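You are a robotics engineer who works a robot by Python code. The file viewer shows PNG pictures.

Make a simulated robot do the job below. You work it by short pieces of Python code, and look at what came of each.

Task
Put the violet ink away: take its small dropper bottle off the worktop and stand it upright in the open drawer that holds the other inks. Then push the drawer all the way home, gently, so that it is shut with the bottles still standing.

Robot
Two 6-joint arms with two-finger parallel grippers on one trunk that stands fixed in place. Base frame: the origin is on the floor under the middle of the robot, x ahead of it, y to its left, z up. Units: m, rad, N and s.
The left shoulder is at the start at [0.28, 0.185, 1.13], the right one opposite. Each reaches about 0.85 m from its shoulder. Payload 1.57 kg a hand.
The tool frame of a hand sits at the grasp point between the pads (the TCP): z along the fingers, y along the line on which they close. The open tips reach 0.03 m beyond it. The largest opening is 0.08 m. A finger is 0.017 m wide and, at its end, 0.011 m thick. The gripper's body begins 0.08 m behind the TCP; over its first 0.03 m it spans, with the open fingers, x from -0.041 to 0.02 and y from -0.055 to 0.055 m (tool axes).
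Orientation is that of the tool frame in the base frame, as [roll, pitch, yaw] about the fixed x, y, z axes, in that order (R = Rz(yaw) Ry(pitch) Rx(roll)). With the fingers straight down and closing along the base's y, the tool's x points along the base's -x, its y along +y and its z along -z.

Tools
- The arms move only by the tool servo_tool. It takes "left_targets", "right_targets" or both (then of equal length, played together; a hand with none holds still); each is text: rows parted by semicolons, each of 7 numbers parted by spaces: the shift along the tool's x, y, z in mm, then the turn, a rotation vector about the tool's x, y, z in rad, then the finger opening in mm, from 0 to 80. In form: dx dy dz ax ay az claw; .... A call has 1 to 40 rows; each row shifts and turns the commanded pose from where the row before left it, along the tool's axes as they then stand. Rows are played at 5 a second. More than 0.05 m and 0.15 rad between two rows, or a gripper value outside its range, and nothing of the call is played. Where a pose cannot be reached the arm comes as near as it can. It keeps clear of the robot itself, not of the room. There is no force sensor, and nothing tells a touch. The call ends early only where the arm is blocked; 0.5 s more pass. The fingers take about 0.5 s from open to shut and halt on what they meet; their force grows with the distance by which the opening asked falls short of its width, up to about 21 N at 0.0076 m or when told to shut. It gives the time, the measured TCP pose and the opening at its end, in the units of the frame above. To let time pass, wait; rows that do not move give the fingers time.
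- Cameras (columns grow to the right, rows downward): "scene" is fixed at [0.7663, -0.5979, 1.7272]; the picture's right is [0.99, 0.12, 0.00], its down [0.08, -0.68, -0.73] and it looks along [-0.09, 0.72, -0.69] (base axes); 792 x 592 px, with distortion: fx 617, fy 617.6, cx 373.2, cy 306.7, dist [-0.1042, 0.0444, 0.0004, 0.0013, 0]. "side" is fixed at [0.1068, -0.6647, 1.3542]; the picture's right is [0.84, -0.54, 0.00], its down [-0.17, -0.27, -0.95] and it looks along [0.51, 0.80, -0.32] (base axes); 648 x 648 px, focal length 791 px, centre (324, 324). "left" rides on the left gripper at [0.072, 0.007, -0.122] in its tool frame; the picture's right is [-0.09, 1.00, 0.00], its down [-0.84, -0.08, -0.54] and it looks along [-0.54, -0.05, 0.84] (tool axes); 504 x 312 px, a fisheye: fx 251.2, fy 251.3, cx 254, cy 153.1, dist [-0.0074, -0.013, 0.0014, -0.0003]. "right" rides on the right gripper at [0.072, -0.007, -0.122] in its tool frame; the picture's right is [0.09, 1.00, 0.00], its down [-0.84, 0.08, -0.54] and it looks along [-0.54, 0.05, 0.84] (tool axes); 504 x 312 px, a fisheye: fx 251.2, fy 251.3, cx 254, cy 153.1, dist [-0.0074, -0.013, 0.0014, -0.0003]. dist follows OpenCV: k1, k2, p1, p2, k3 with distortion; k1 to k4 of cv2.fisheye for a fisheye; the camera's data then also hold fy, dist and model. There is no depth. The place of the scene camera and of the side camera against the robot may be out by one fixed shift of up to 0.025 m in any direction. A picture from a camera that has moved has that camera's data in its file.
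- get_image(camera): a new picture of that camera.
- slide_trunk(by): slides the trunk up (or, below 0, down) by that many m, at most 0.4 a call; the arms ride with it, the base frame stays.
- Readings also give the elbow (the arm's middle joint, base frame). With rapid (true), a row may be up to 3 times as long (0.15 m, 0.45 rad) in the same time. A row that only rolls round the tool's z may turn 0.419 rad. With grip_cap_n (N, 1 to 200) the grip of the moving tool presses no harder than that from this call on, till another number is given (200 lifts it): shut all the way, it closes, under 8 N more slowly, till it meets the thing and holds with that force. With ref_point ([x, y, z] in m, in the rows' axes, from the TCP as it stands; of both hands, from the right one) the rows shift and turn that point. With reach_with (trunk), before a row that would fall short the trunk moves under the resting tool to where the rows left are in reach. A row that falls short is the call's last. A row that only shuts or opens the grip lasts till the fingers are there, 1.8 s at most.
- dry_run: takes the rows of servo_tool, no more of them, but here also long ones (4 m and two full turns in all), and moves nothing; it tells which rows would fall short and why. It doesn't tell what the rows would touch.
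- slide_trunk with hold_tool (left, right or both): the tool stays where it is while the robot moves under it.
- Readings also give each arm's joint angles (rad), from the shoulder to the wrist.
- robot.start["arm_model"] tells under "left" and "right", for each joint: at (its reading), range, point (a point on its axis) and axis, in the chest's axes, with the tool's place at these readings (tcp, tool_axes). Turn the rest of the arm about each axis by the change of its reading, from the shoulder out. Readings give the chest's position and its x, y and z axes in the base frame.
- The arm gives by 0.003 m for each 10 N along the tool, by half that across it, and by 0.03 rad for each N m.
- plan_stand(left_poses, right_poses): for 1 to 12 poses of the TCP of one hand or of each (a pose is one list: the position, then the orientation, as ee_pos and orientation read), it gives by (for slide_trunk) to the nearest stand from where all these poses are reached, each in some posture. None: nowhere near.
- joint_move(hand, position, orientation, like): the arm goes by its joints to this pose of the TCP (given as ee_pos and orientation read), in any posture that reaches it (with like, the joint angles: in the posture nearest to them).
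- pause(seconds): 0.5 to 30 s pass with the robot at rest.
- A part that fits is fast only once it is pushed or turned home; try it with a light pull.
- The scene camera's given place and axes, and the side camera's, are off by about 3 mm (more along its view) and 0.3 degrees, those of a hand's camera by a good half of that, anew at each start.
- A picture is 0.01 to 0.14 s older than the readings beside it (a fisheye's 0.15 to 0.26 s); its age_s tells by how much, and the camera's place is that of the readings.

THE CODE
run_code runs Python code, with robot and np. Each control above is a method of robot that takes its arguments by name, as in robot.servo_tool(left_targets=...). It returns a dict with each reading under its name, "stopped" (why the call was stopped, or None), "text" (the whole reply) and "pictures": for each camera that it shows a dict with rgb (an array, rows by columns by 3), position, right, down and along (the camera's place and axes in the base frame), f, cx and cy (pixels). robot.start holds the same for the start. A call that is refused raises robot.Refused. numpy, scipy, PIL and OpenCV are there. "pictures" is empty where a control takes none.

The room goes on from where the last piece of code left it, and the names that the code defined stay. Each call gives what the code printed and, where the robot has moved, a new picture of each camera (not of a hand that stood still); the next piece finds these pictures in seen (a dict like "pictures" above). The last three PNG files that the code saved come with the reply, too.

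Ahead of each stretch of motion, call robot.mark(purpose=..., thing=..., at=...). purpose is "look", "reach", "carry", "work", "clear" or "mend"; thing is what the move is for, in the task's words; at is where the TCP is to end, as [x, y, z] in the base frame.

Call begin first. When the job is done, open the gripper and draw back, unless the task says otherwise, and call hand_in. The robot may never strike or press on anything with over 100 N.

Request:
begin()

```text
The code runs in /workdir/runs/start0.
time: 0.0
left_ee_pos: [0.554, 0.2535, 1.2605]
left_orientation: [-3.141, 0.0, -3.141]
left_grip_width: 0.0799
left_joint angles: [0.246, -0.14, 0.0, 1.747, 0.0, 1.534, -0.246]
left_elbow: [0.2701, 0.1826, 1.4578]
right_ee_pos: [0.5435, -0.275, 1.2604]
right_orientation: [3.142, 0.0, 3.141]
right_grip_width: 0.0799
right_joint angles: [0.328, -0.15, 0.0, 1.758, 0.0, 1.534, -0.328]
right_elbow: [0.264, -0.1802, 1.4592]
trunk travel left (down, up): [-0.725, 0.265]
chest position: [0.2794, 0.0006, 1.1292]
chest axes: [[1.0, 0.0, -0.0001], [0.0, 1.0, 0.0], [0.0001, 0.0, 1.0]]
at 0 s; pictures: scene, right, left, side
```

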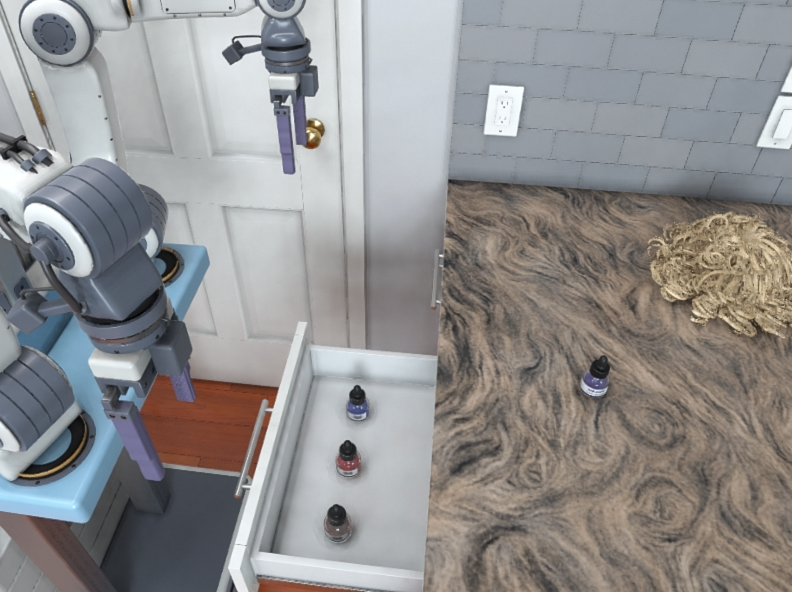

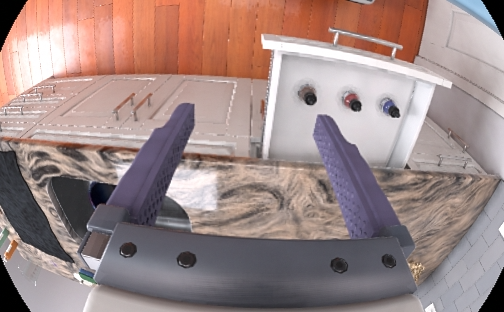

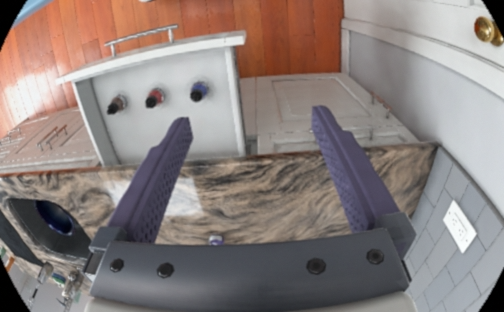

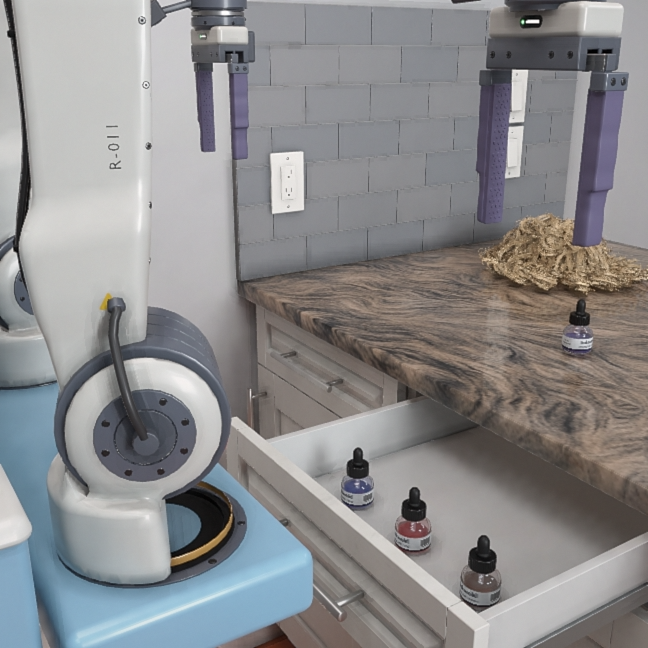

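```python
import cv2, json
from PIL import Image
S=robot.start
print(S.keys())
P=S['pictures']
for k,v in P.items():
    print(k,{a:(b if a!='rgb' else b.shape) for a,b in v.items()})
print(S['arm_model'])
def crop(im,box,s,name):
    x0,y0,x1,y1=box
    c=cv2.resize(im[y0:y1,x0:x1],None,fx=s,fy=s,interpolation=cv2.INTER_CUBIC)
    Image.fromarray(c).save(name)
crop(P['scene']['rgb'],(210,300,470,592),4,'a.png')
crop(P['scene']['rgb'],(560,335,640,415),10,'b.png')
crop(P['side']['rgb'],(220,280,648,648),3,'c.png')
```

```text
dict_keys(['stopped', 'text', 'time', 'left_ee_pos', 'left_orientation', 'left_grip_width', 'left_joint angles', 'left_elbow', 'right_ee_pos', 'right_orientation', 'right_grip_width', 'right_joint angles', 'right_elbow', 'trunk travel left (down, up)', 'chest position', 'chest axes', 'pictures', 'arm_model'])
scene {'position': array([ 0.7663, -0.5979,  1.7272]), 'right': array([0.9927, 0.1206, 0.    ]), 'down': array([ 0.083 , -0.6827, -0.726 ]), 'along': array([-0.0876,  0.7207, -0.6877]), 'f': 617.0, 'cx': 373.2, 'cy': 306.7, 'fy': 617.6, 'dist': array([-0.1042,  0.0444,  0.0004,  0.0013,  0.    ]), 'model': 'radial', 'age_s': 0.116, 'rgb': (592, 792, 3)}
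right {'position': array([ 0.4719, -0.2814,  1.3818]), 'right': array([-9.140e-02,  9.958e-01, -3.000e-04]), 'down': array([0.8383, 0.077 , 0.5397]), 'along': array([ 0.5375,  0.049 , -0.8419]), 'f': 251.2, 'cx': 254.0, 'cy': 153.1, 'fy': 251.3, 'dist': array([-0.0074, -0.013 ,  0.0014, -0.0003]), 'model': 'fisheye', 'age_s': 0.213, 'rgb': (312, 504, 3)}
left {'position': array([0.4813, 0.2624, 1.3817]), 'right': array([ 0.0915,  0.9959, -0.0012]), 'down': array([ 0.8365, -0.0762,  0.5427]), 'along': array([ 0.5404, -0.0506, -0.8399]), 'f': 251.2, 'cx': 254.0, 'cy': 153.1, 'fy': 251.3, 'dist': array([-0.0074, -0.013 ,  0.0014, -0.0003]), 'model': 'fisheye', 'age_s': 0.223, 'rgb': (312, 504, 3)}
side {'position': array([ 0.1068, -0.6647,  1.3542]), 'right': array([ 0.8444, -0.5358,  0.    ]), 'down': array([-0.1728, -0.2723, -0.9466]), 'along': array([ 0.5072,  0.7993, -0.3225]), 'f': 790.7, 'cx': 324.0, 'cy': 324.0, 'age_s': 0.112, 'rgb': (648, 648, 3)}
{'left': {'at': [0.24644, -0.13875, 0.0, 1.74673, -0.00017, 1.53362, -0.24627], 'range': [[-1.95477, 1.95477], [-0.31416, 2.70526], [0.0, 0.0], [0.03491, 2.56563], [-2.86234, 2.86234], [-2.00713, 2.00713], [-3.00197, 3.00197]], 'point': [[-0.0001, 0.185, -0.0999], [-0.0001, 0.185, 0.0001], [-0.0133, 0.1817, 0.0977], [-0.0101, 0.1825, 0.3305], [0.0815, 0.2055, 0.3625], [0.2736, 0.2538, 0.3552], [0.2736, 0.2538, 0.2852]], 'axis': [[-0.0001, 0.0, 1.0], [-0.2439, 0.9698, 0.0], [0.0, 0.0, 0.0], [-0.2439, 0.9698, 0.0], [-0.9691, -0.2437, 0.037], [-0.2439, 0.9698, 0.0001], [-0.0002, -0.0001, 1.0]], 'slides': [False, False, False, False, False, False, False], 'tcp': [0.2736, 0.2539, 0.1302], 'tool_axes': [[-1.0, 0.0, -0.0002], [0.0, 1.0, 0.0001], [0.0002, 0.0001, -1.0]]}, 'right': {'at': [0.32847, -0.15097, 0.0, 1.75807, -0.00017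, 1.53432, -0.32847], 'range': [[-1.95477, 1.95477], [-0.31416, 2.70526], [0.0, 0.0], [0.03491, 2.56563], [-2.86234, 2.86234], [-2.00713, 2.00713], [-3.00197, 3.00197]], 'point': [[-0.0001, -0.185, -0.0999], [-0.0001, -0.185, 0.0001], [-0.0141, -0.1802, 0.0976], [-0.0137, -0.1804, 0.3303], [0.0758, -0.2108, 0.3624], [0.2632, -0.2747, 0.3552], [0.2632, -0.2747, 0.2852]], 'axis': [[0.0001, 0.0, -1.0], [0.3225, 0.9466, 0.0], [0.0, 0.0, 0.0], [0.3225, 0.9466, 0.0], [0.9459, -0.3223, -0.0362], [0.3225, 0.9466, -0.0001], [0.0001, -0.0002, -1.0]], 'slides': [False, False, False, False, False, False, False], 'tcp': [0.2632, -0.2748, 0.1302], 'tool_axes': [[-1.0, -0.0002, -0.0001], [-0.0002, 1.0, -0.0002], [0.0001, -0.0002, -1.0]]}}
at 0 s; pictures: a.png, b.png, c.png
```

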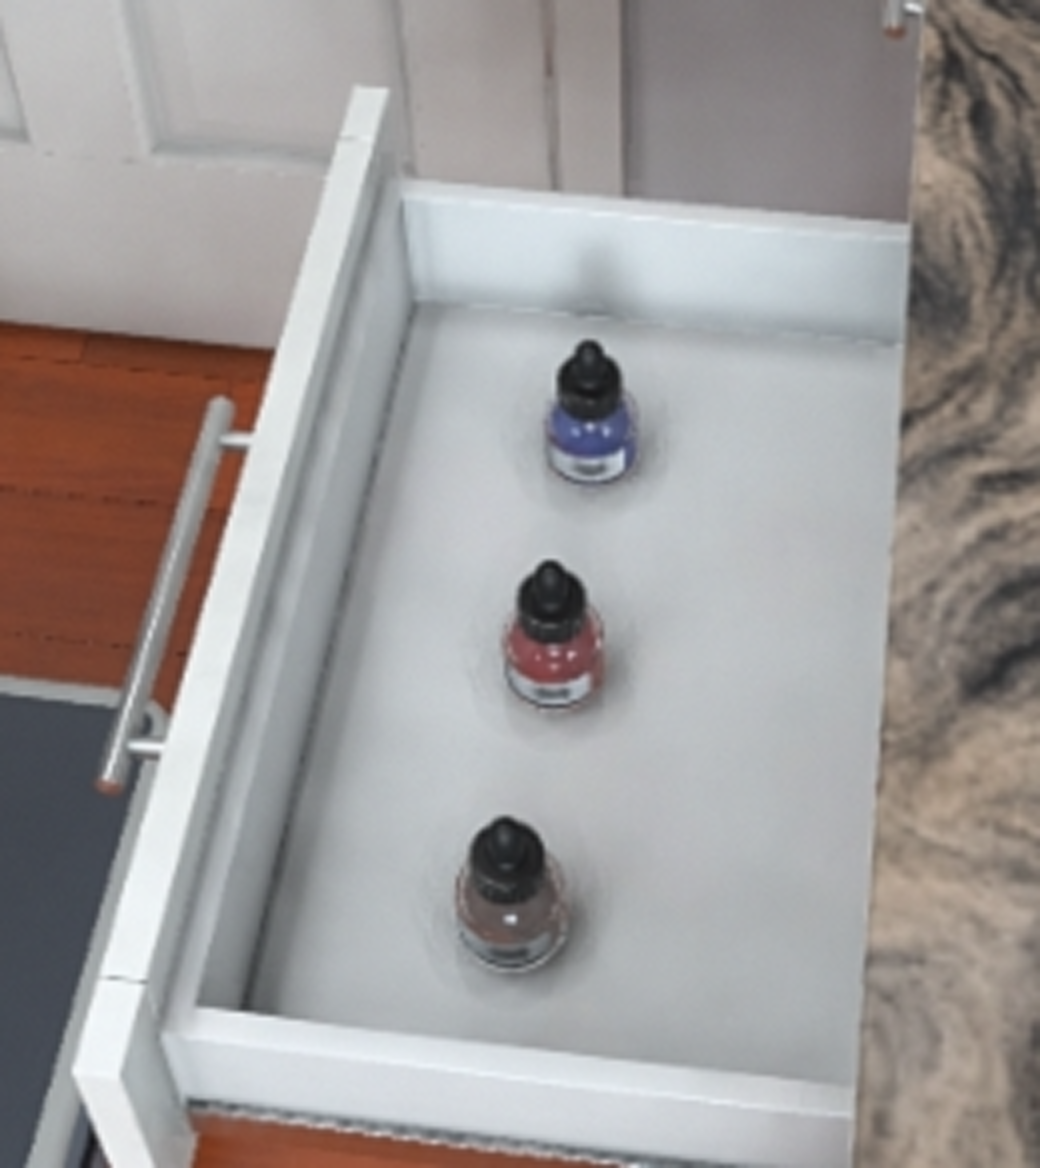

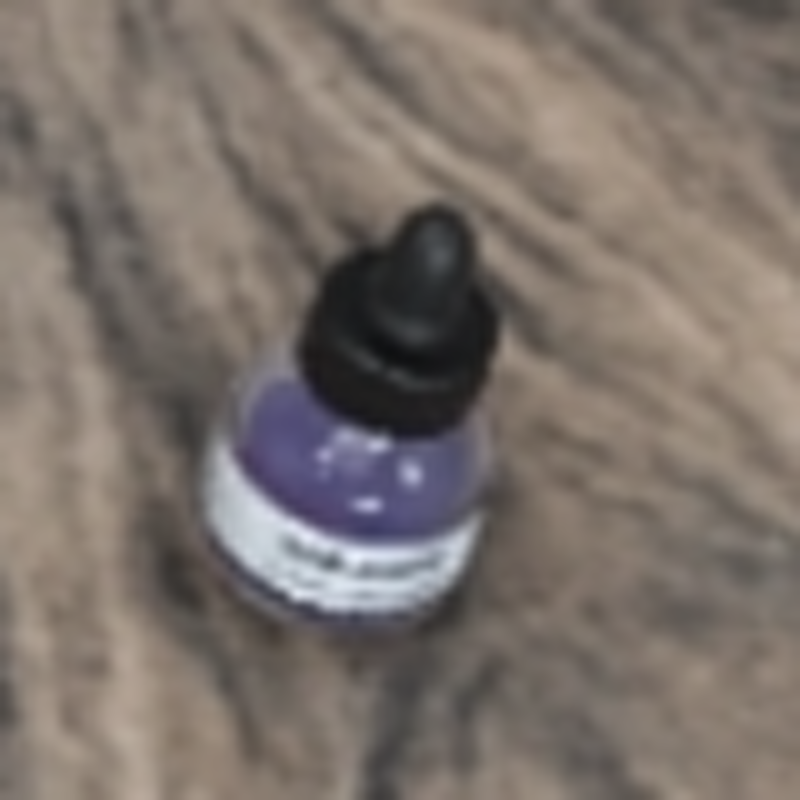

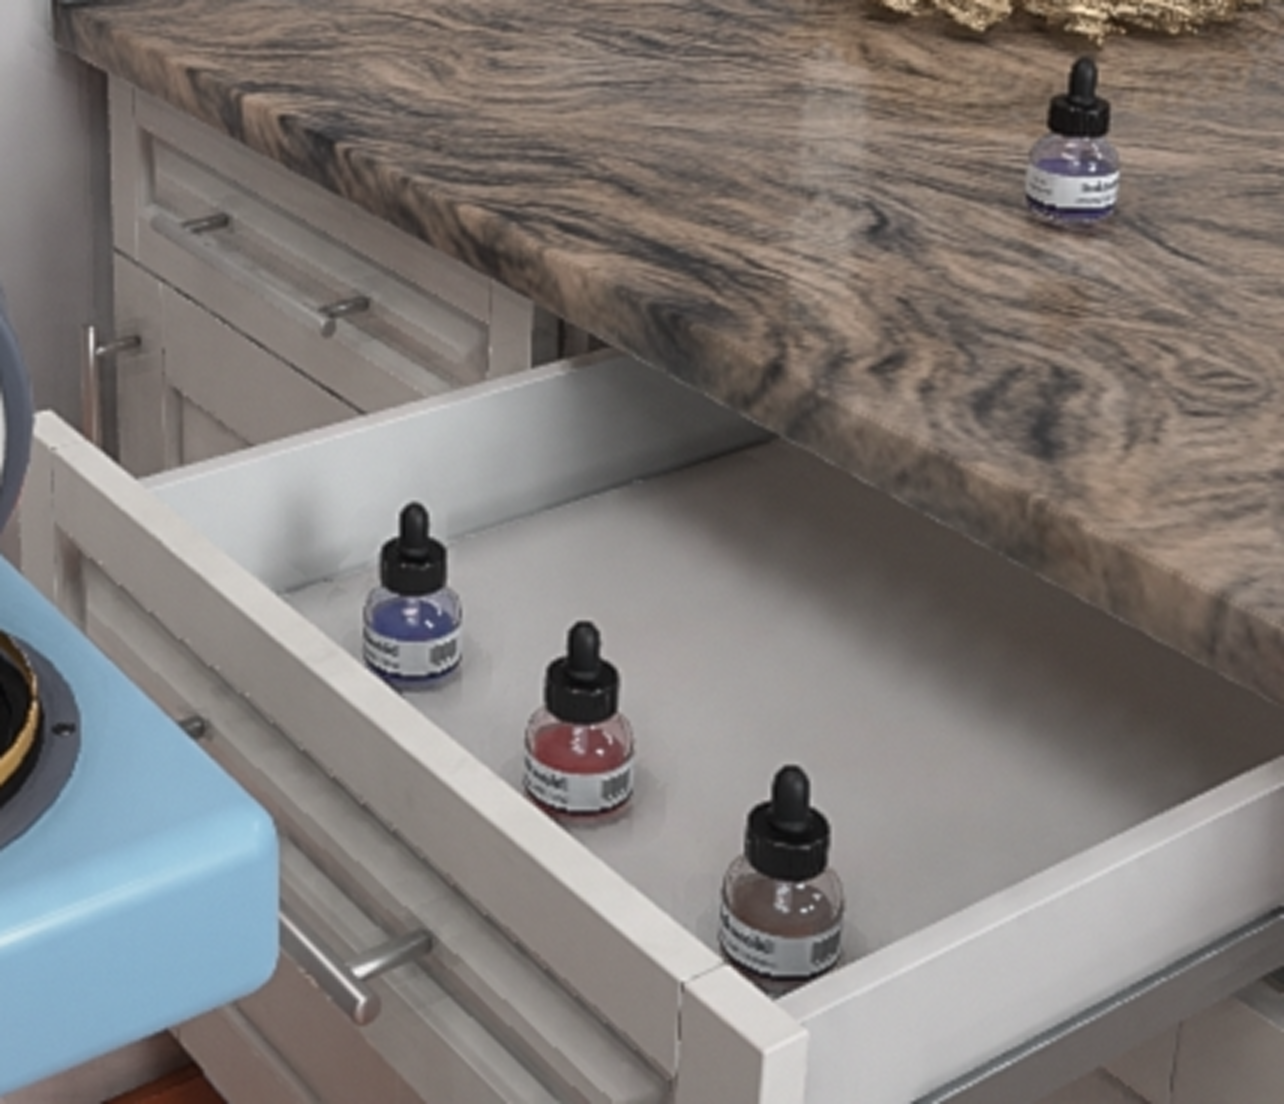

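```python
from scipy.spatial.transform import Rotation as Rot
from scipy.optimize import least_squares
def camR(c):
    R=np.array([c['right'],c['down'],c['along']]).T
    U,_,Vt=np.linalg.svd(R); return U@Vt
def K(c): return np.array([[c['f'],0,c['cx']],[0,c.get('fy',c['f']),c['cy']],[0,0,1.]])
def ray(c,uv):
    p=np.array([[uv]],float)
    m=c.get('model')
    if m=='fisheye': n=cv2.fisheye.undistortPoints(p,K(c),np.array(c['dist']))[0,0]
    elif m=='radial': n=cv2.undistortPointsIter(p,K(c),np.array(c['dist']),None,None,(3,100,1e-9))[0,0]
    else: n=np.array([(uv[0]-c['cx'])/c['f'],(uv[1]-c['cy'])/c['f']])
    d=camR(c)@np.array([n[0],n[1],1]); return np.array(c['position']),d/np.linalg.norm(d)
def proj(c,X):
    X=np.atleast_2d(np.array(X,float))
    Y=(X-c['position'])@camR(c)
    m=c.get('model')
    if m=='fisheye': return cv2.fisheye.projectPoints(Y[None],np.zeros(3),np.zeros(3),K(c),np.array(c['dist']))[0][0]
    return cv2.projectPoints(Y,np.zeros(3),np.zeros(3),K(c),np.array(c['dist']) if m else np.zeros(5))[0][:,0]
def tri(obs):
    A=np.zeros((3,3));b=np.zeros(3);rs=[]
    for c,uv in obs:
        o,d=ray(c,uv);M=np.eye(3)-np.outer(d,d);A+=M;b+=M@o;rs.append((o,M))
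    X=np.linalg.solve(A,b)
    return X.round(4),[round(float(np.linalg.norm(M@(X-o))),4) for o,M in rs]
def onz(c,uv,z):
    o,d=ray(c,uv);return (o+d*(z-o[2])/d[2]).round(4)
def un(box,s,uv): return (box[0]+(uv[0]+.5)/s-.5, box[1]+(uv[1]+.5)/s-.5)
A=lambda *uv: un((210,300),4,uv)
B=lambda *uv: un((560,335),10,uv)
C=lambda *uv: un((220,280),3,uv)
sc,sd=P['scene'],P['side']
pts={'violet top':(B(438,228),C(1085,64)),'blue top':(A(589,349),C(414,511)),'red top':(A(549,571),C(583,630)),'brown top':(A(506,828),C(791,776)),
'front far corner outer':(A(357,87),C(36,415)),'front far corner inner':(A(388,89),C(50,411)),'front near outer':(A(76,1070),C(765,1050)),'front near inner':(A(120,1073),C(806,1032)),
'handle near end':(A(109,783),C(365,1008))}
for k,(a,b) in pts.items(): print(k,tri([(sc,a),(sd,b)]))
crop(P['right']['rgb'],(240,10,480,190),5,'a.png')
crop(P['left']['rgb'],(40,10,280,260),5,'b.png')
```

```text
violet top (array([1.0527, 0.0945, 0.9991]), [0.0014, 0.0014])
blue top (array([0.6503, 0.1056, 0.8548]), [0.0019, 0.0019])
red top (array([ 0.6502, -0.0145,  0.8547]), [0.0021, 0.0021])
brown top (array([ 0.6514, -0.1334,  0.8537]), [0.0018, 0.0018])
front far corner outer (array([0.5219, 0.2227, 0.8888]), [0.0001, 0.0001])
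front far corner inner (array([0.5343, 0.2313, 0.8827]), [0.0018, 0.0018])
front near outer (array([ 0.5201, -0.2602,  0.8809]), [0.002, 0.002])
front near inner (array([ 0.5359, -0.2596,  0.8804]), [0.0013, 0.0013])
handle near end (array([ 0.4798, -0.1125,  0.8119]), [0.002, 0.002])
at 0 s; pictures: a.png, b.png
```

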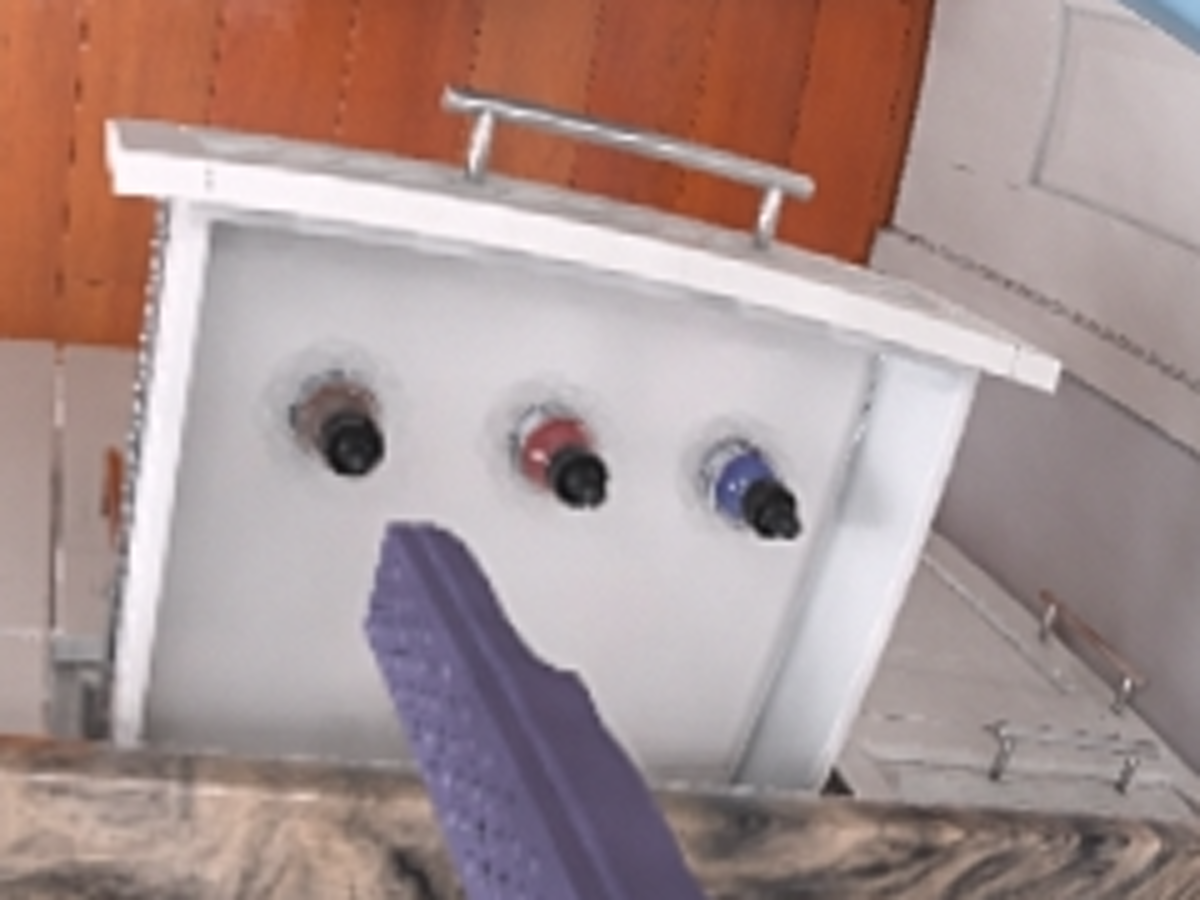

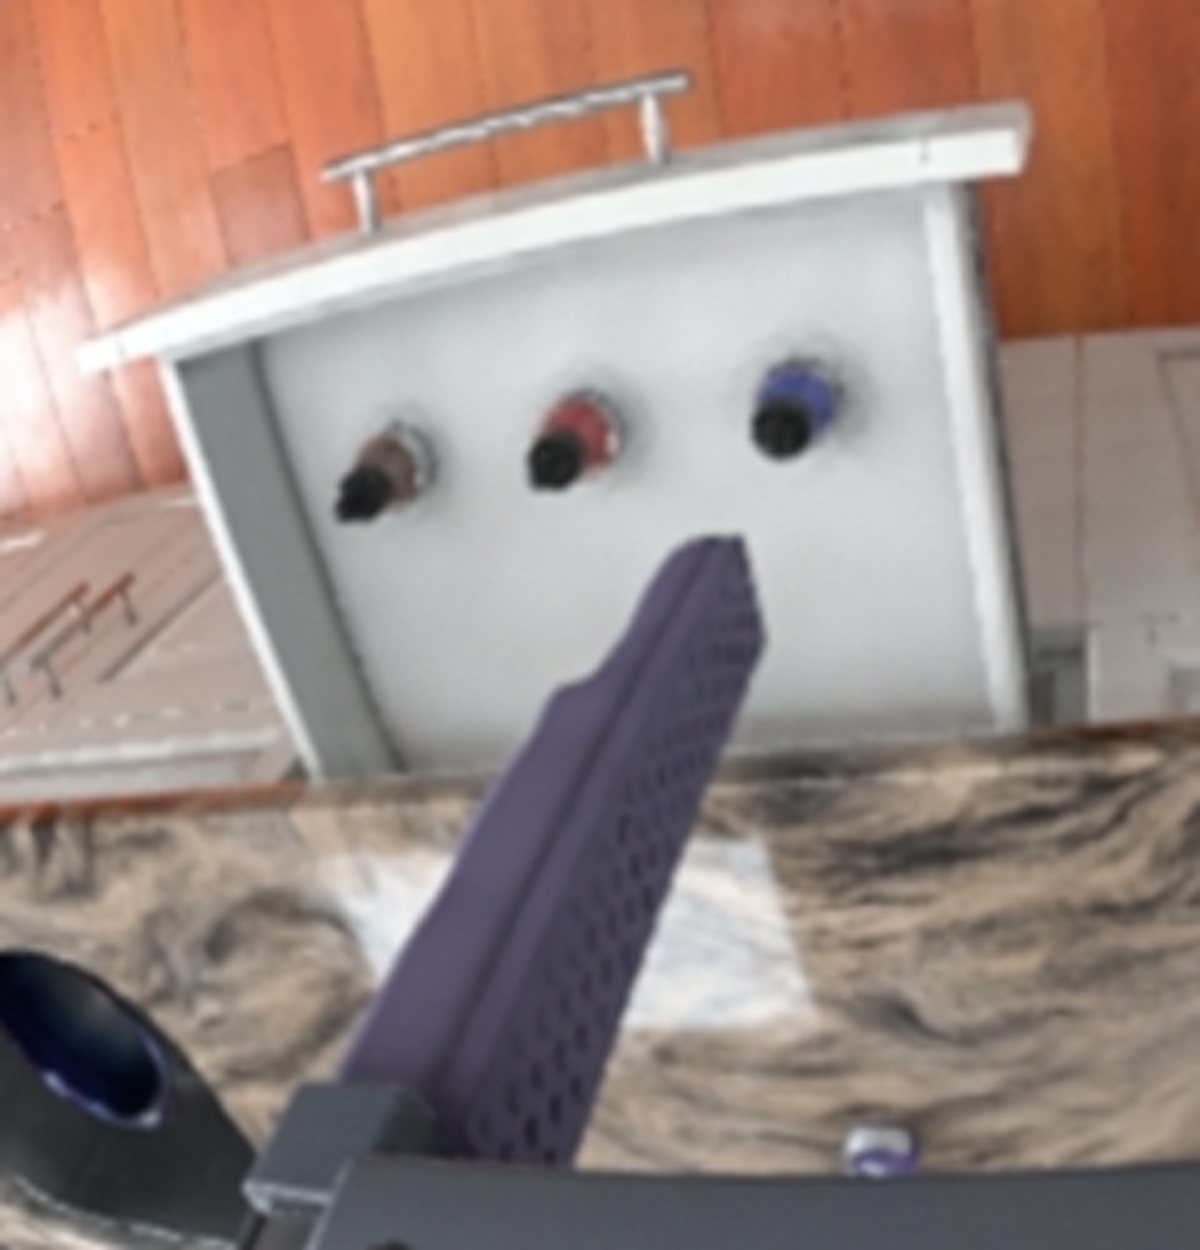

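```python
Rr=lambda *uv: un((240,10),5,uv)
Ll=lambda *uv: un((40,10),5,uv)
cr,cl=P['right'],P['left']
h={'blue top':(Rr(786,524),Ll(778,436)),'red top':(Rr(590,490),Ll(546,472)),'brown top':(Rr(358,451),Ll(349,507)),
'front far corner outer':(Rr(1059,364),Ll(1022,128)),'front far corner inner':(Rr(1053,392),Ll(1019,172)),'front near outer':(Rr(117,152),Ll(80,352)),'front near inner':(Rr(114,193),Ll(89,373)),
'handle near end':(Rr(445,97),Ll(324,175)),'handle far end':(Rr(813,187),Ll(689,79))}
for k,(a,b) in h.items():
    X=tri([(cr,a),(cl,b)])
    if k in pts:
        Y=tri([(sc,pts[k][0]),(sd,pts[k][1])])[0]
        print(k,X,(X[0]-Y).round(4))
    else: print(k,X)
# fingertip check
for nm,pos in (('L',S['left_ee_pos']),('R',S['right_ee_pos'])):
    for s in (-1,1):
        X=np.array(pos)+[0,s*0.0455,-0.03]
        print(nm,s,proj(sc,X).round(1),proj(sd,X).round(1))
crop(sc['rgb'],(100,340,220,500),7,'a.png')
crop(sc['rgb'],(255,90,335,190),8,'b.png')
crop(sd['rgb'],(180,60,630,270),3,'c.png')
```

```text
blue top (array([0.6617, 0.1094, 0.8441]), [0.0002, 0.0002]) [ 0.0114  0.0038 -0.0107]
red top (array([ 0.6622, -0.011 ,  0.8439]), [0.0008, 0.0008]) [ 0.012   0.0035 -0.0108]
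brown top (array([ 0.6605, -0.1319,  0.8442]), [0.0026, 0.0026]) [ 0.0091  0.0015 -0.0095]
front far corner outer (array([0.5314, 0.2376, 0.8764]), [0.0002, 0.0002]) [ 0.0095  0.0149 -0.0124]
front far corner inner (array([0.5475, 0.2348, 0.881 ]), [0.0013, 0.0013]) [ 0.0132  0.0035 -0.0017]
front near outer (array([ 0.5327, -0.2585,  0.8773]), [0.0023, 0.0023]) [ 0.0126  0.0017 -0.0036]
front near inner (array([ 0.5476, -0.2579,  0.876 ]), [0.0002, 0.0002]) [ 0.0117  0.0017 -0.0044]
handle near end (array([ 0.4917, -0.1124,  0.8149]), [0.0012, 0.0012]) [0.0119 0.0001 0.003 ]
handle far end (array([0.4907, 0.0891, 0.8153]), [0.0019, 0.0019])
L -1 [[299.3 171.7]] [[250.2 161.8]]
L 1 [[311.  142.9]] [[218.2 154.3]]
R -1 [[170.8 471.8]] [[595.6 247.4]]
R 1 [[201.1 395.2]] [[499.9 224.4]]
at 0 s; pictures: a.png, b.png, c.png
```

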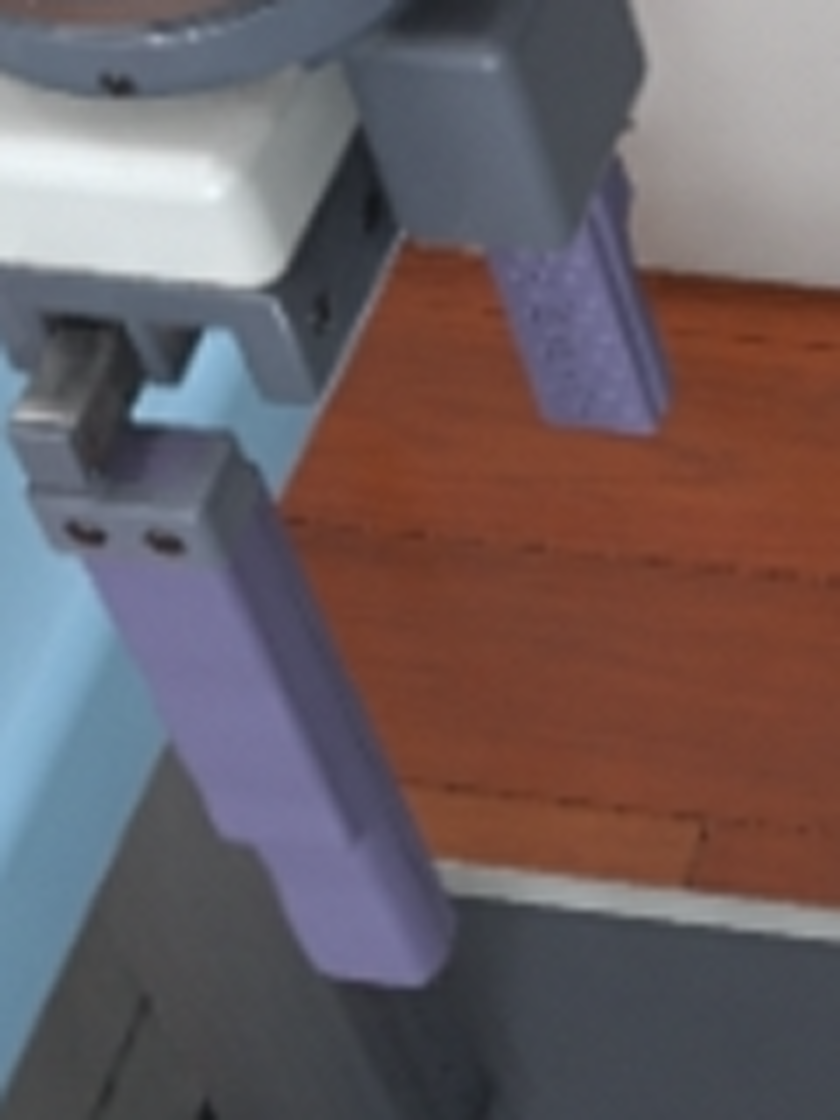

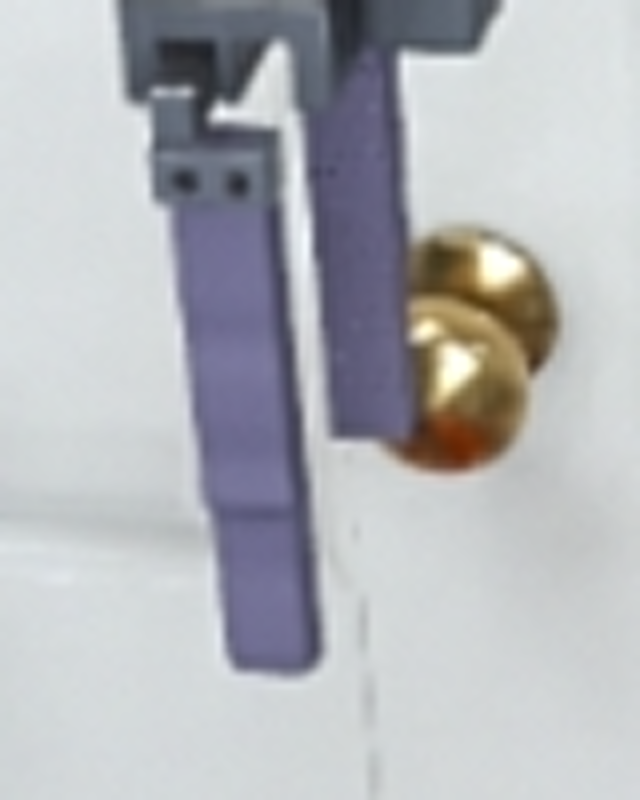

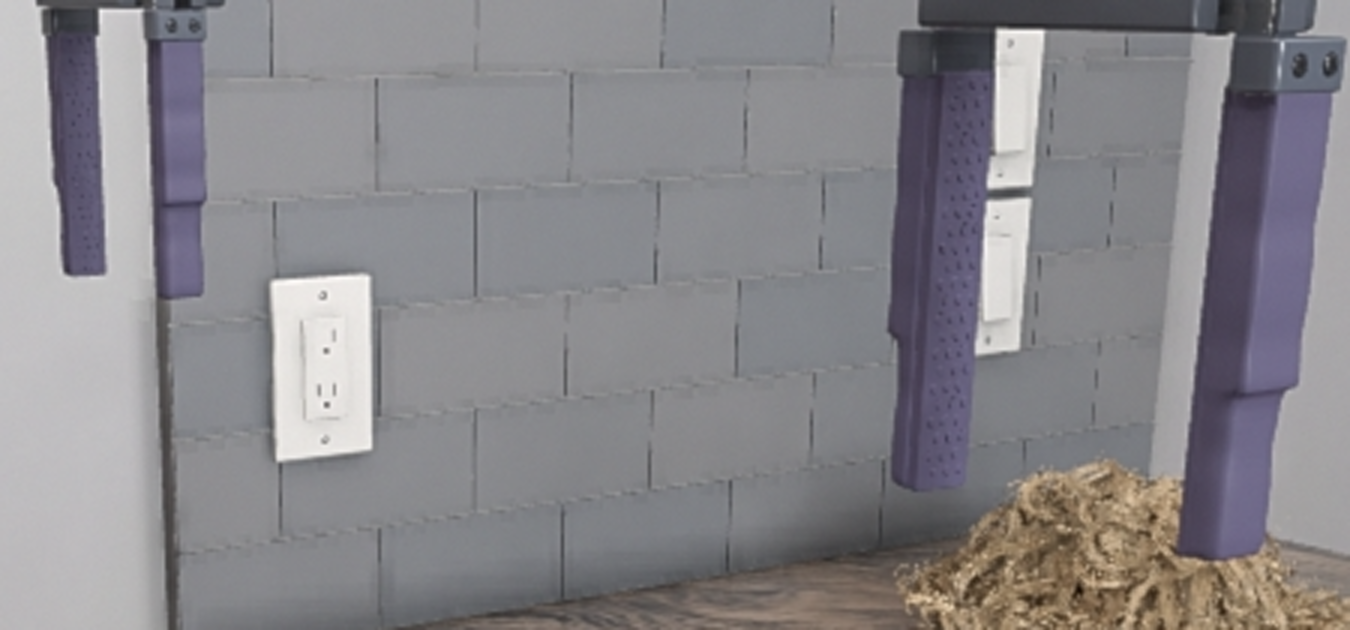

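```python
a1=lambda *uv: un((100,340),7,uv); b1=lambda *uv: un((255,90),8,uv); c1=lambda *uv: un((180,60),3,uv)
LP=np.array(S['left_ee_pos']);RP=np.array(S['right_ee_pos'])
known=[('scene',RP+[0,-.0455,-.03],a1(385,952)),('scene',RP+[0,.0455,-.03],a1(609,409)),('scene',LP+[0,-.0455,-.03],b1(277,655)),('scene',LP+[0,.0455,-.03],b1(374,424)),
('side',LP+[0,.0455,-.03],c1(85,272)),('side',LP+[0,-.0455,-.03],c1(180,294)),('side',RP+[0,.0455,-.03],c1(929,484)),('side',RP+[0,-.0455,-.03],c1(1220,551))]
obs={}
for k,(a,b) in pts.items(): obs.setdefault(k,{}).update(scene=a,side=b)
for k,(a,b) in h.items(): obs.setdefault(k,{}).update(right=a,left=b)
obs['handle far end']['scene']=A(221,404)
del obs['front far corner outer']['side']
names=['scene','side','right','left']
def adj(c,dp,dr):
    c=dict(c);R=Rot.from_rotvec(dr).as_matrix()@camR(c)
    c['position']=np.array(c['position'])+dp;c['right'],c['down'],c['along']=R.T;return c
keys=list(obs)
X0=np.array([tri([(P[n],uv) for n,uv in obs[k].items()])[0] for k in keys])
def cams(x):
    return {n:adj(P[n],x[3+6*i:6+6*i]+(x[:3] if i<2 else 0),x[6+6*i:9+6*i]) for i,n in enumerate(names)}
def res(x):
    cs=cams(x);r=[x[:3]/0.015]
    for i in range(4):
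        f=1 if i<2 else .6
        r+= [x[3+6*i:6+6*i]/(0.003*f),x[6+6*i:9+6*i]/(0.004*f)]
    for n,X,uv in known: r.append((proj(cs[n],X)[0]-uv)/1.0)
    Xs=x[27:].reshape(-1,3)
    for k,X in zip(keys,Xs):
        for n,uv in obs[k].items(): r.append((proj(cs[n],X)[0]-uv)/0.7)
    return np.concatenate(r)
sol=least_squares(res,np.r_[np.zeros(27),X0.ravel()],loss='soft_l1')
print(sol.x[:3].round(4),sol.x[3:27].reshape(4,6).round(4),sol.cost)
CS=cams(sol.x)
for k,X in zip(keys,sol.x[27:].reshape(-1,3)): print(k,X.round(4))
sc,sd=CS['scene'],CS['side']
V=sol.x[27:].reshape(-1,3)[keys.index('violet top')]
# overlay of heights on the bottle's axis
def overlay(c,im,box,s,rings,name):
    x0,y0,x1,y1=box
    o=cv2.resize(im[y0:y1,x0:x1],None,fx=s,fy=s,interpolation=cv2.INTER_CUBIC).copy()
    for X in rings:
        uv=(proj(c,X)-[x0,y0]+.5)*s-.5
        if len(uv)==1: cv2.circle(o,tuple(uv[0].round().astype(int).tolist()),3,(255,255,0),-1)
        else: cv2.polylines(o,[uv.round().astype(np.int32)],False,(0,255,0),1)
    Image.fromarray(o).save(name)
def ring(c,r,z):
    t=np.linspace(0,2*np.pi,40);return np.c_[c[0]+r*np.cos(t),c[1]+r*np.sin(t),np.full(40,z)]
crop(sd['rgb'],(545,285,610,365),12,'a.png')
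crop(sd['rgb'],(380,475,450,565),12,'b.png')
```

```text
[ 0.0161  0.0063 -0.0028] [[-0.0009  0.0007  0.0005 -0.0021  0.0056 -0.0021]
 [ 0.0014 -0.0005 -0.0007 -0.0014  0.0043  0.0001]
 [ 0.0009  0.0016  0.0001  0.0003 -0.002   0.0006]
 [-0.0002  0.      0.0007  0.     -0.0005 -0.0008]] 17.393198905382224
violet top [1.0662 0.0993 0.992 ]
blue top [0.6626 0.1097 0.8502]
red top [ 0.6624 -0.0102  0.8504]
brown top [ 0.6628 -0.1298  0.8505]
front far corner outer [0.5318 0.2375 0.8774]
front far corner inner [0.548  0.2351 0.8792]
front near outer [ 0.5321 -0.2564  0.8794]
front near inner [ 0.548  -0.256   0.8785]
handle near end [ 0.492  -0.1099  0.8112]
handle far end [0.4919 0.0882 0.813 ]
at 0 s; pictures: a.png, b.png
```

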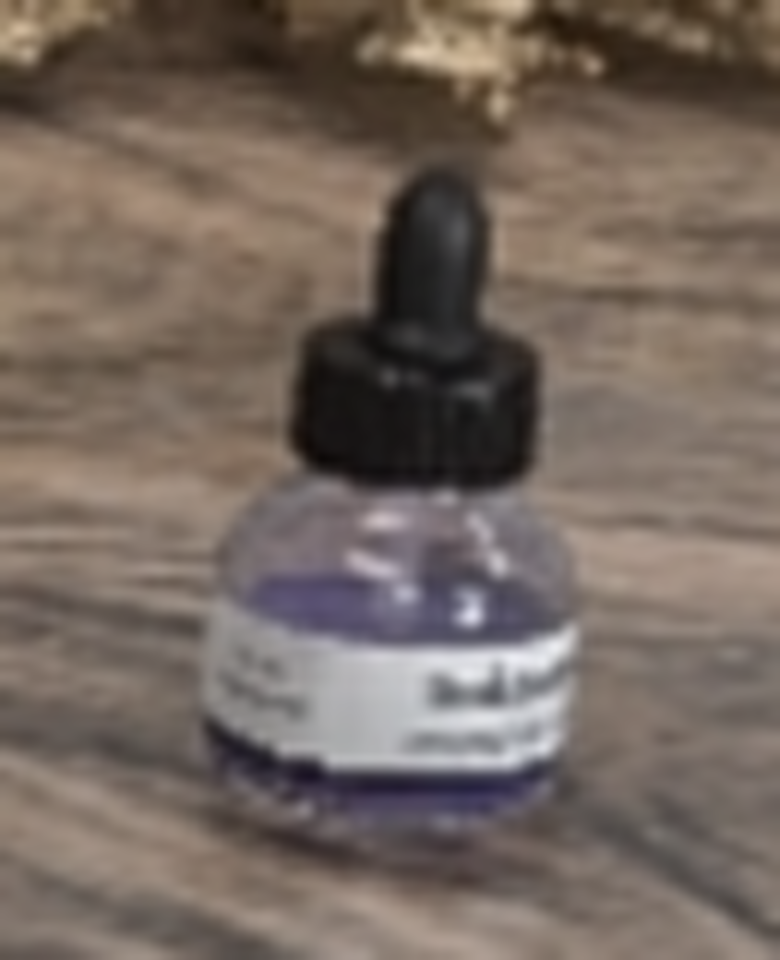

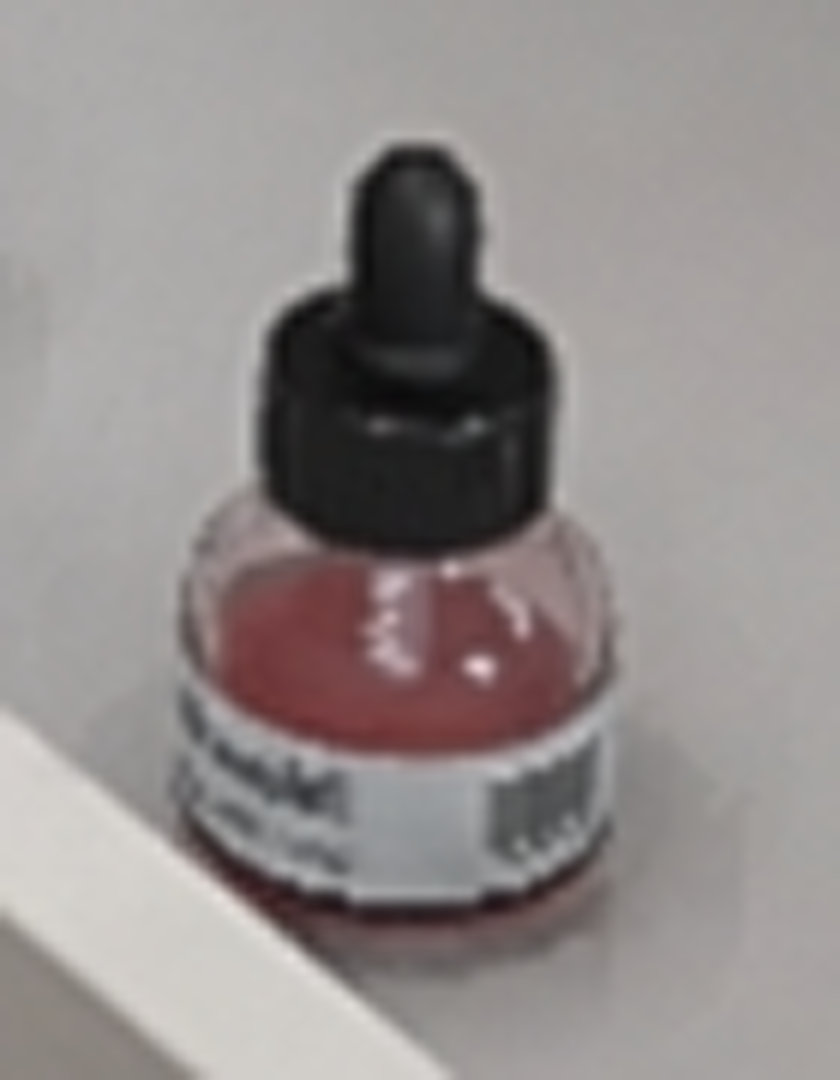

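```python
XS=dict(zip(keys,sol.x[27:].reshape(-1,3)))
def bottle(T):
    z=T[2]
    return [ring(T,.0225,z-.072),ring(T,.0225,z-.042),ring(T,.015,z-.033),ring(T,.015,z-.018),T[None]]
overlay(sd,sd['rgb'],(545,285,610,365),12,bottle(V),'a.png')
overlay(sd,sd['rgb'],(380,475,450,565),12,bottle(XS['red top']),'b.png')
overlay(sc,sc['rgb'],(560,335,640,415),10,bottle(V),'c.png')
# worktop edges
for uv in [(448,181),(440,330),(431,480),(424,585)]:
    print('edge scene',onz(sc,uv,0.92))
for uv in [C(55,5),C(660,320),C(1280,640)]:
    print('edge side',onz(sd,uv,0.92))
print('floor corner', [onz(sc,A(414,303),z) for z in (.775,.78,.785)])
```

```text
edge scene [0.8041 0.7093 0.92  ]
edge scene [0.8046 0.2024 0.92  ]
edge scene [ 0.8046 -0.1077  0.92  ]
edge scene [ 0.8042 -0.2645  0.92  ]
edge side [0.7887 0.7093 0.92  ]
edge side [0.7856 0.0923 0.92  ]
edge side [ 0.7855 -0.2339  0.92  ]
floor corner [array([0.5613, 0.1892, 0.775 ]), array([0.5625, 0.1851, 0.78  ]), array([0.5637, 0.181 , 0.785 ])]
at 0 s; pictures: a.png, b.png, c.png
```

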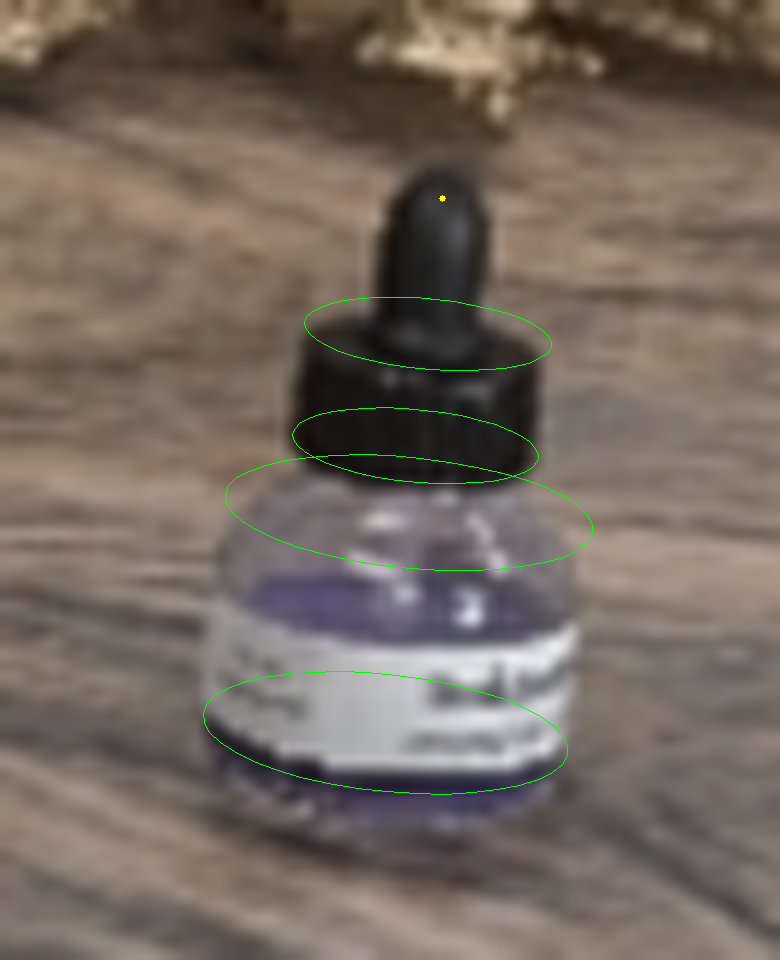

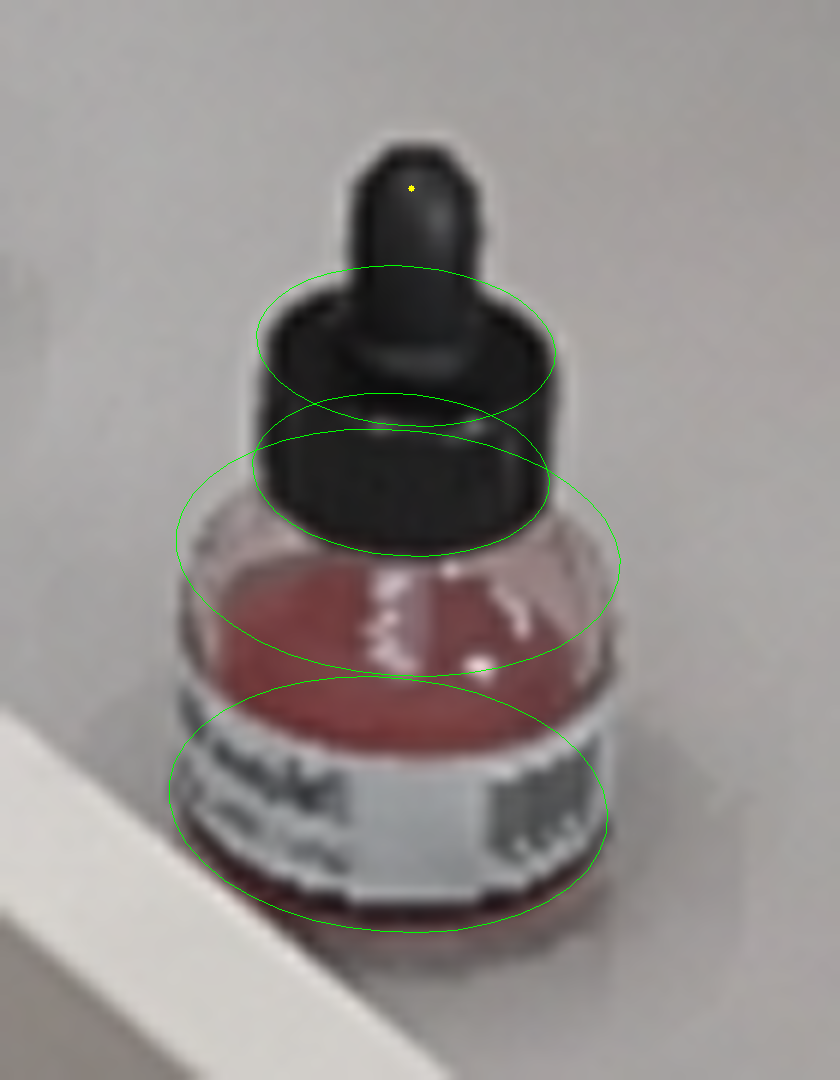

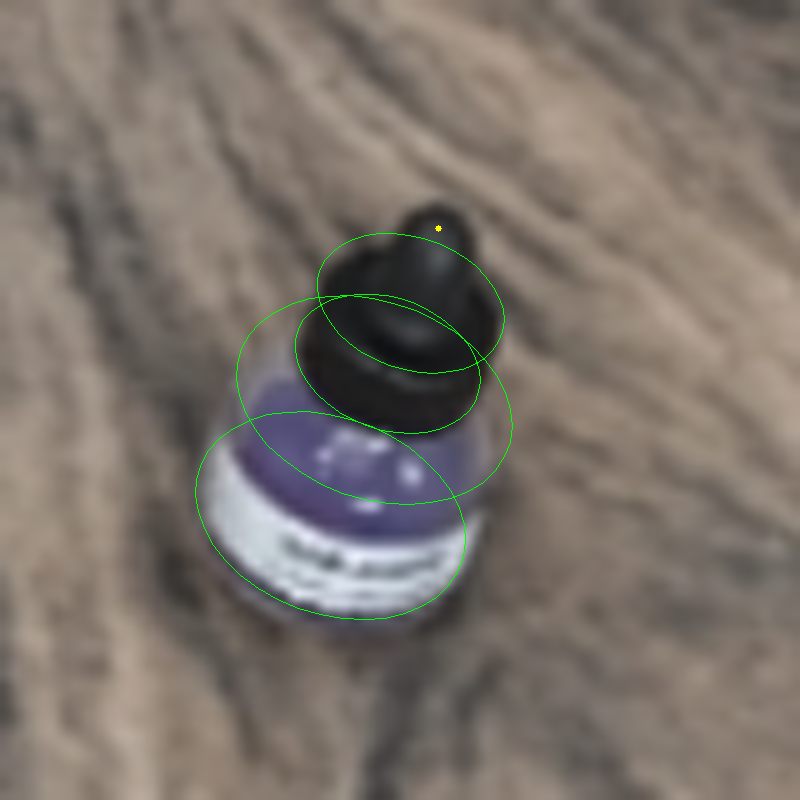

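```python
cr,cl=CS['right'],CS['left']
# neighbouring (shut) drawer's handle and front
print('nb handle near post root',tri([(sd,C(362,302)),(cr,Rr(996,778))]))
print('nb handle far post root',tri([(sd,C(222,220)),(cr,Rr(1123,788))]))
print('nb handle near end',tri([(sd,C(327,328)),(sc,(433,306))]))
print('own near post root',tri([(sd,C(425,941)),(cr,Rr(474,177)),(cl,Ll(370,230))]))
print('nb front top near corner',[onz(sd,C(533,300),z) for z in (.879,)], 'far',onz(sd,C(110,75),.879))
print('platform corner',tri([(sd,(309,553)),(sc,(92,499))]))
AM=S['arm_model'];CH=np.array(S['chest position'])
def fk(q,hand='left',ch=None,full=False):
    m=AM[hand];R=np.eye(3);t=np.zeros(3);ps=[]
    for i in range(7):
        a=np.array(m['axis'][i]);p=np.array(m['point'][i]);ps.append(R@p+t)
        if np.linalg.norm(a)<.5: continue
        Ri=Rot.from_rotvec(a/np.linalg.norm(a)*(q[i]-m['at'][i])).as_matrix()
        t=t+R@(p-Ri@p);R=R@Ri
    ch=CH if ch is None else ch
    out=(R@np.array(m['tcp'])+t+ch,R@np.array(m['tool_axes']).T)
    return out+(np.array(ps)+ch,) if full else out
IDX=[0,1,3,4,5,6]
def ik(p,R,q0,hand='left',ch=None):
    rg=np.array(AM[hand]['range'])[IDX]
    def f(x):
        q=np.zeros(7);q[IDX]=x;pp,RR=fk(q,hand,ch)
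        return np.r_[pp-p,0.2*Rot.from_matrix(RR@R.T).as_rotvec(),1e-3*(x-np.array(q0)[IDX])]
    s=least_squares(f,np.clip(np.array(q0)[IDX],rg[:,0]+1e-4,rg[:,1]-1e-4),bounds=(rg[:,0],rg[:,1]))
    q=np.zeros(7);q[IDX]=s.x;return q,np.linalg.norm(s.fun[:6])
def toolR(th,yaw):
    return (Rot.from_euler('z',yaw)*Rot.from_euler('y',-th)).as_matrix()@np.diag([-1.,1,-1])
SH=CH+[0,.185,0]
def azim(p): return np.arctan2(p[1]-SH[1],p[0]-SH[0])
for th in (45,48,50):
    R=toolR(np.radians(th),azim(V));p=np.r_[V[:2],0.970]-0.022*R[:,2]
    print(th,p.round(4),ik(p,R,[0,1,0,.5,0,.5,0]))
crop(sc['rgb'],(200,0,340,190),6,'a.png')
crop(sc['rgb'],(0,220,260,592),3,'b.png')
crop(sd['rgb'],(235,270,425,450),6,'c.png')
```

```text
nb handle near post root (array([0.8345, 0.4112, 0.8035]), [0.0008, 0.0008])
nb handle far post root (array([0.8347, 0.5756, 0.8022]), [0.0016, 0.0016])
nb handle near end (array([0.7904, 0.3806, 0.8093]), [0.0012, 0.0012])
own near post root (array([ 0.5276, -0.0923,  0.8135]), [0.0017, 0.0022, 0.001])
nb front top near corner [array([0.811, 0.218, 0.879])] far [0.8071 0.669  0.879 ]
platform corner (array([ 0.3704, -0.2482,  1.0142]), [0.0008, 0.0008])
45 [1.0507 0.101  0.9856] (array([-1.09208915e-01,  1.29778198e+00,  0.00000000e+00,  5.27877857e-01,
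       -1.88478152e-04,  5.30752388e-01,  2.77860530e-04]), np.float64(3.500795087219928e-06))
48 [1.05   0.1011 0.9847] (array([-1.09210216e-01,  1.23980773e+00,  0.00000000e+00,  6.83481954e-01,
       -2.41948861e-04,  3.80785764e-01,  3.35952864e-04]), np.float64(3.248311733491735e-06))
50 [1.0495 0.1012 0.9841] (array([-1.09211087e-01,  1.21533948e+00,  0.00000000e+00,  7.58555344e-01,
       -2.98856761e-04,  2.95281282e-01,  3.95512828e-04]), np.float64(5.219396775227299e-06))
at 0 s; pictures: a.png, b.png, c.png
```

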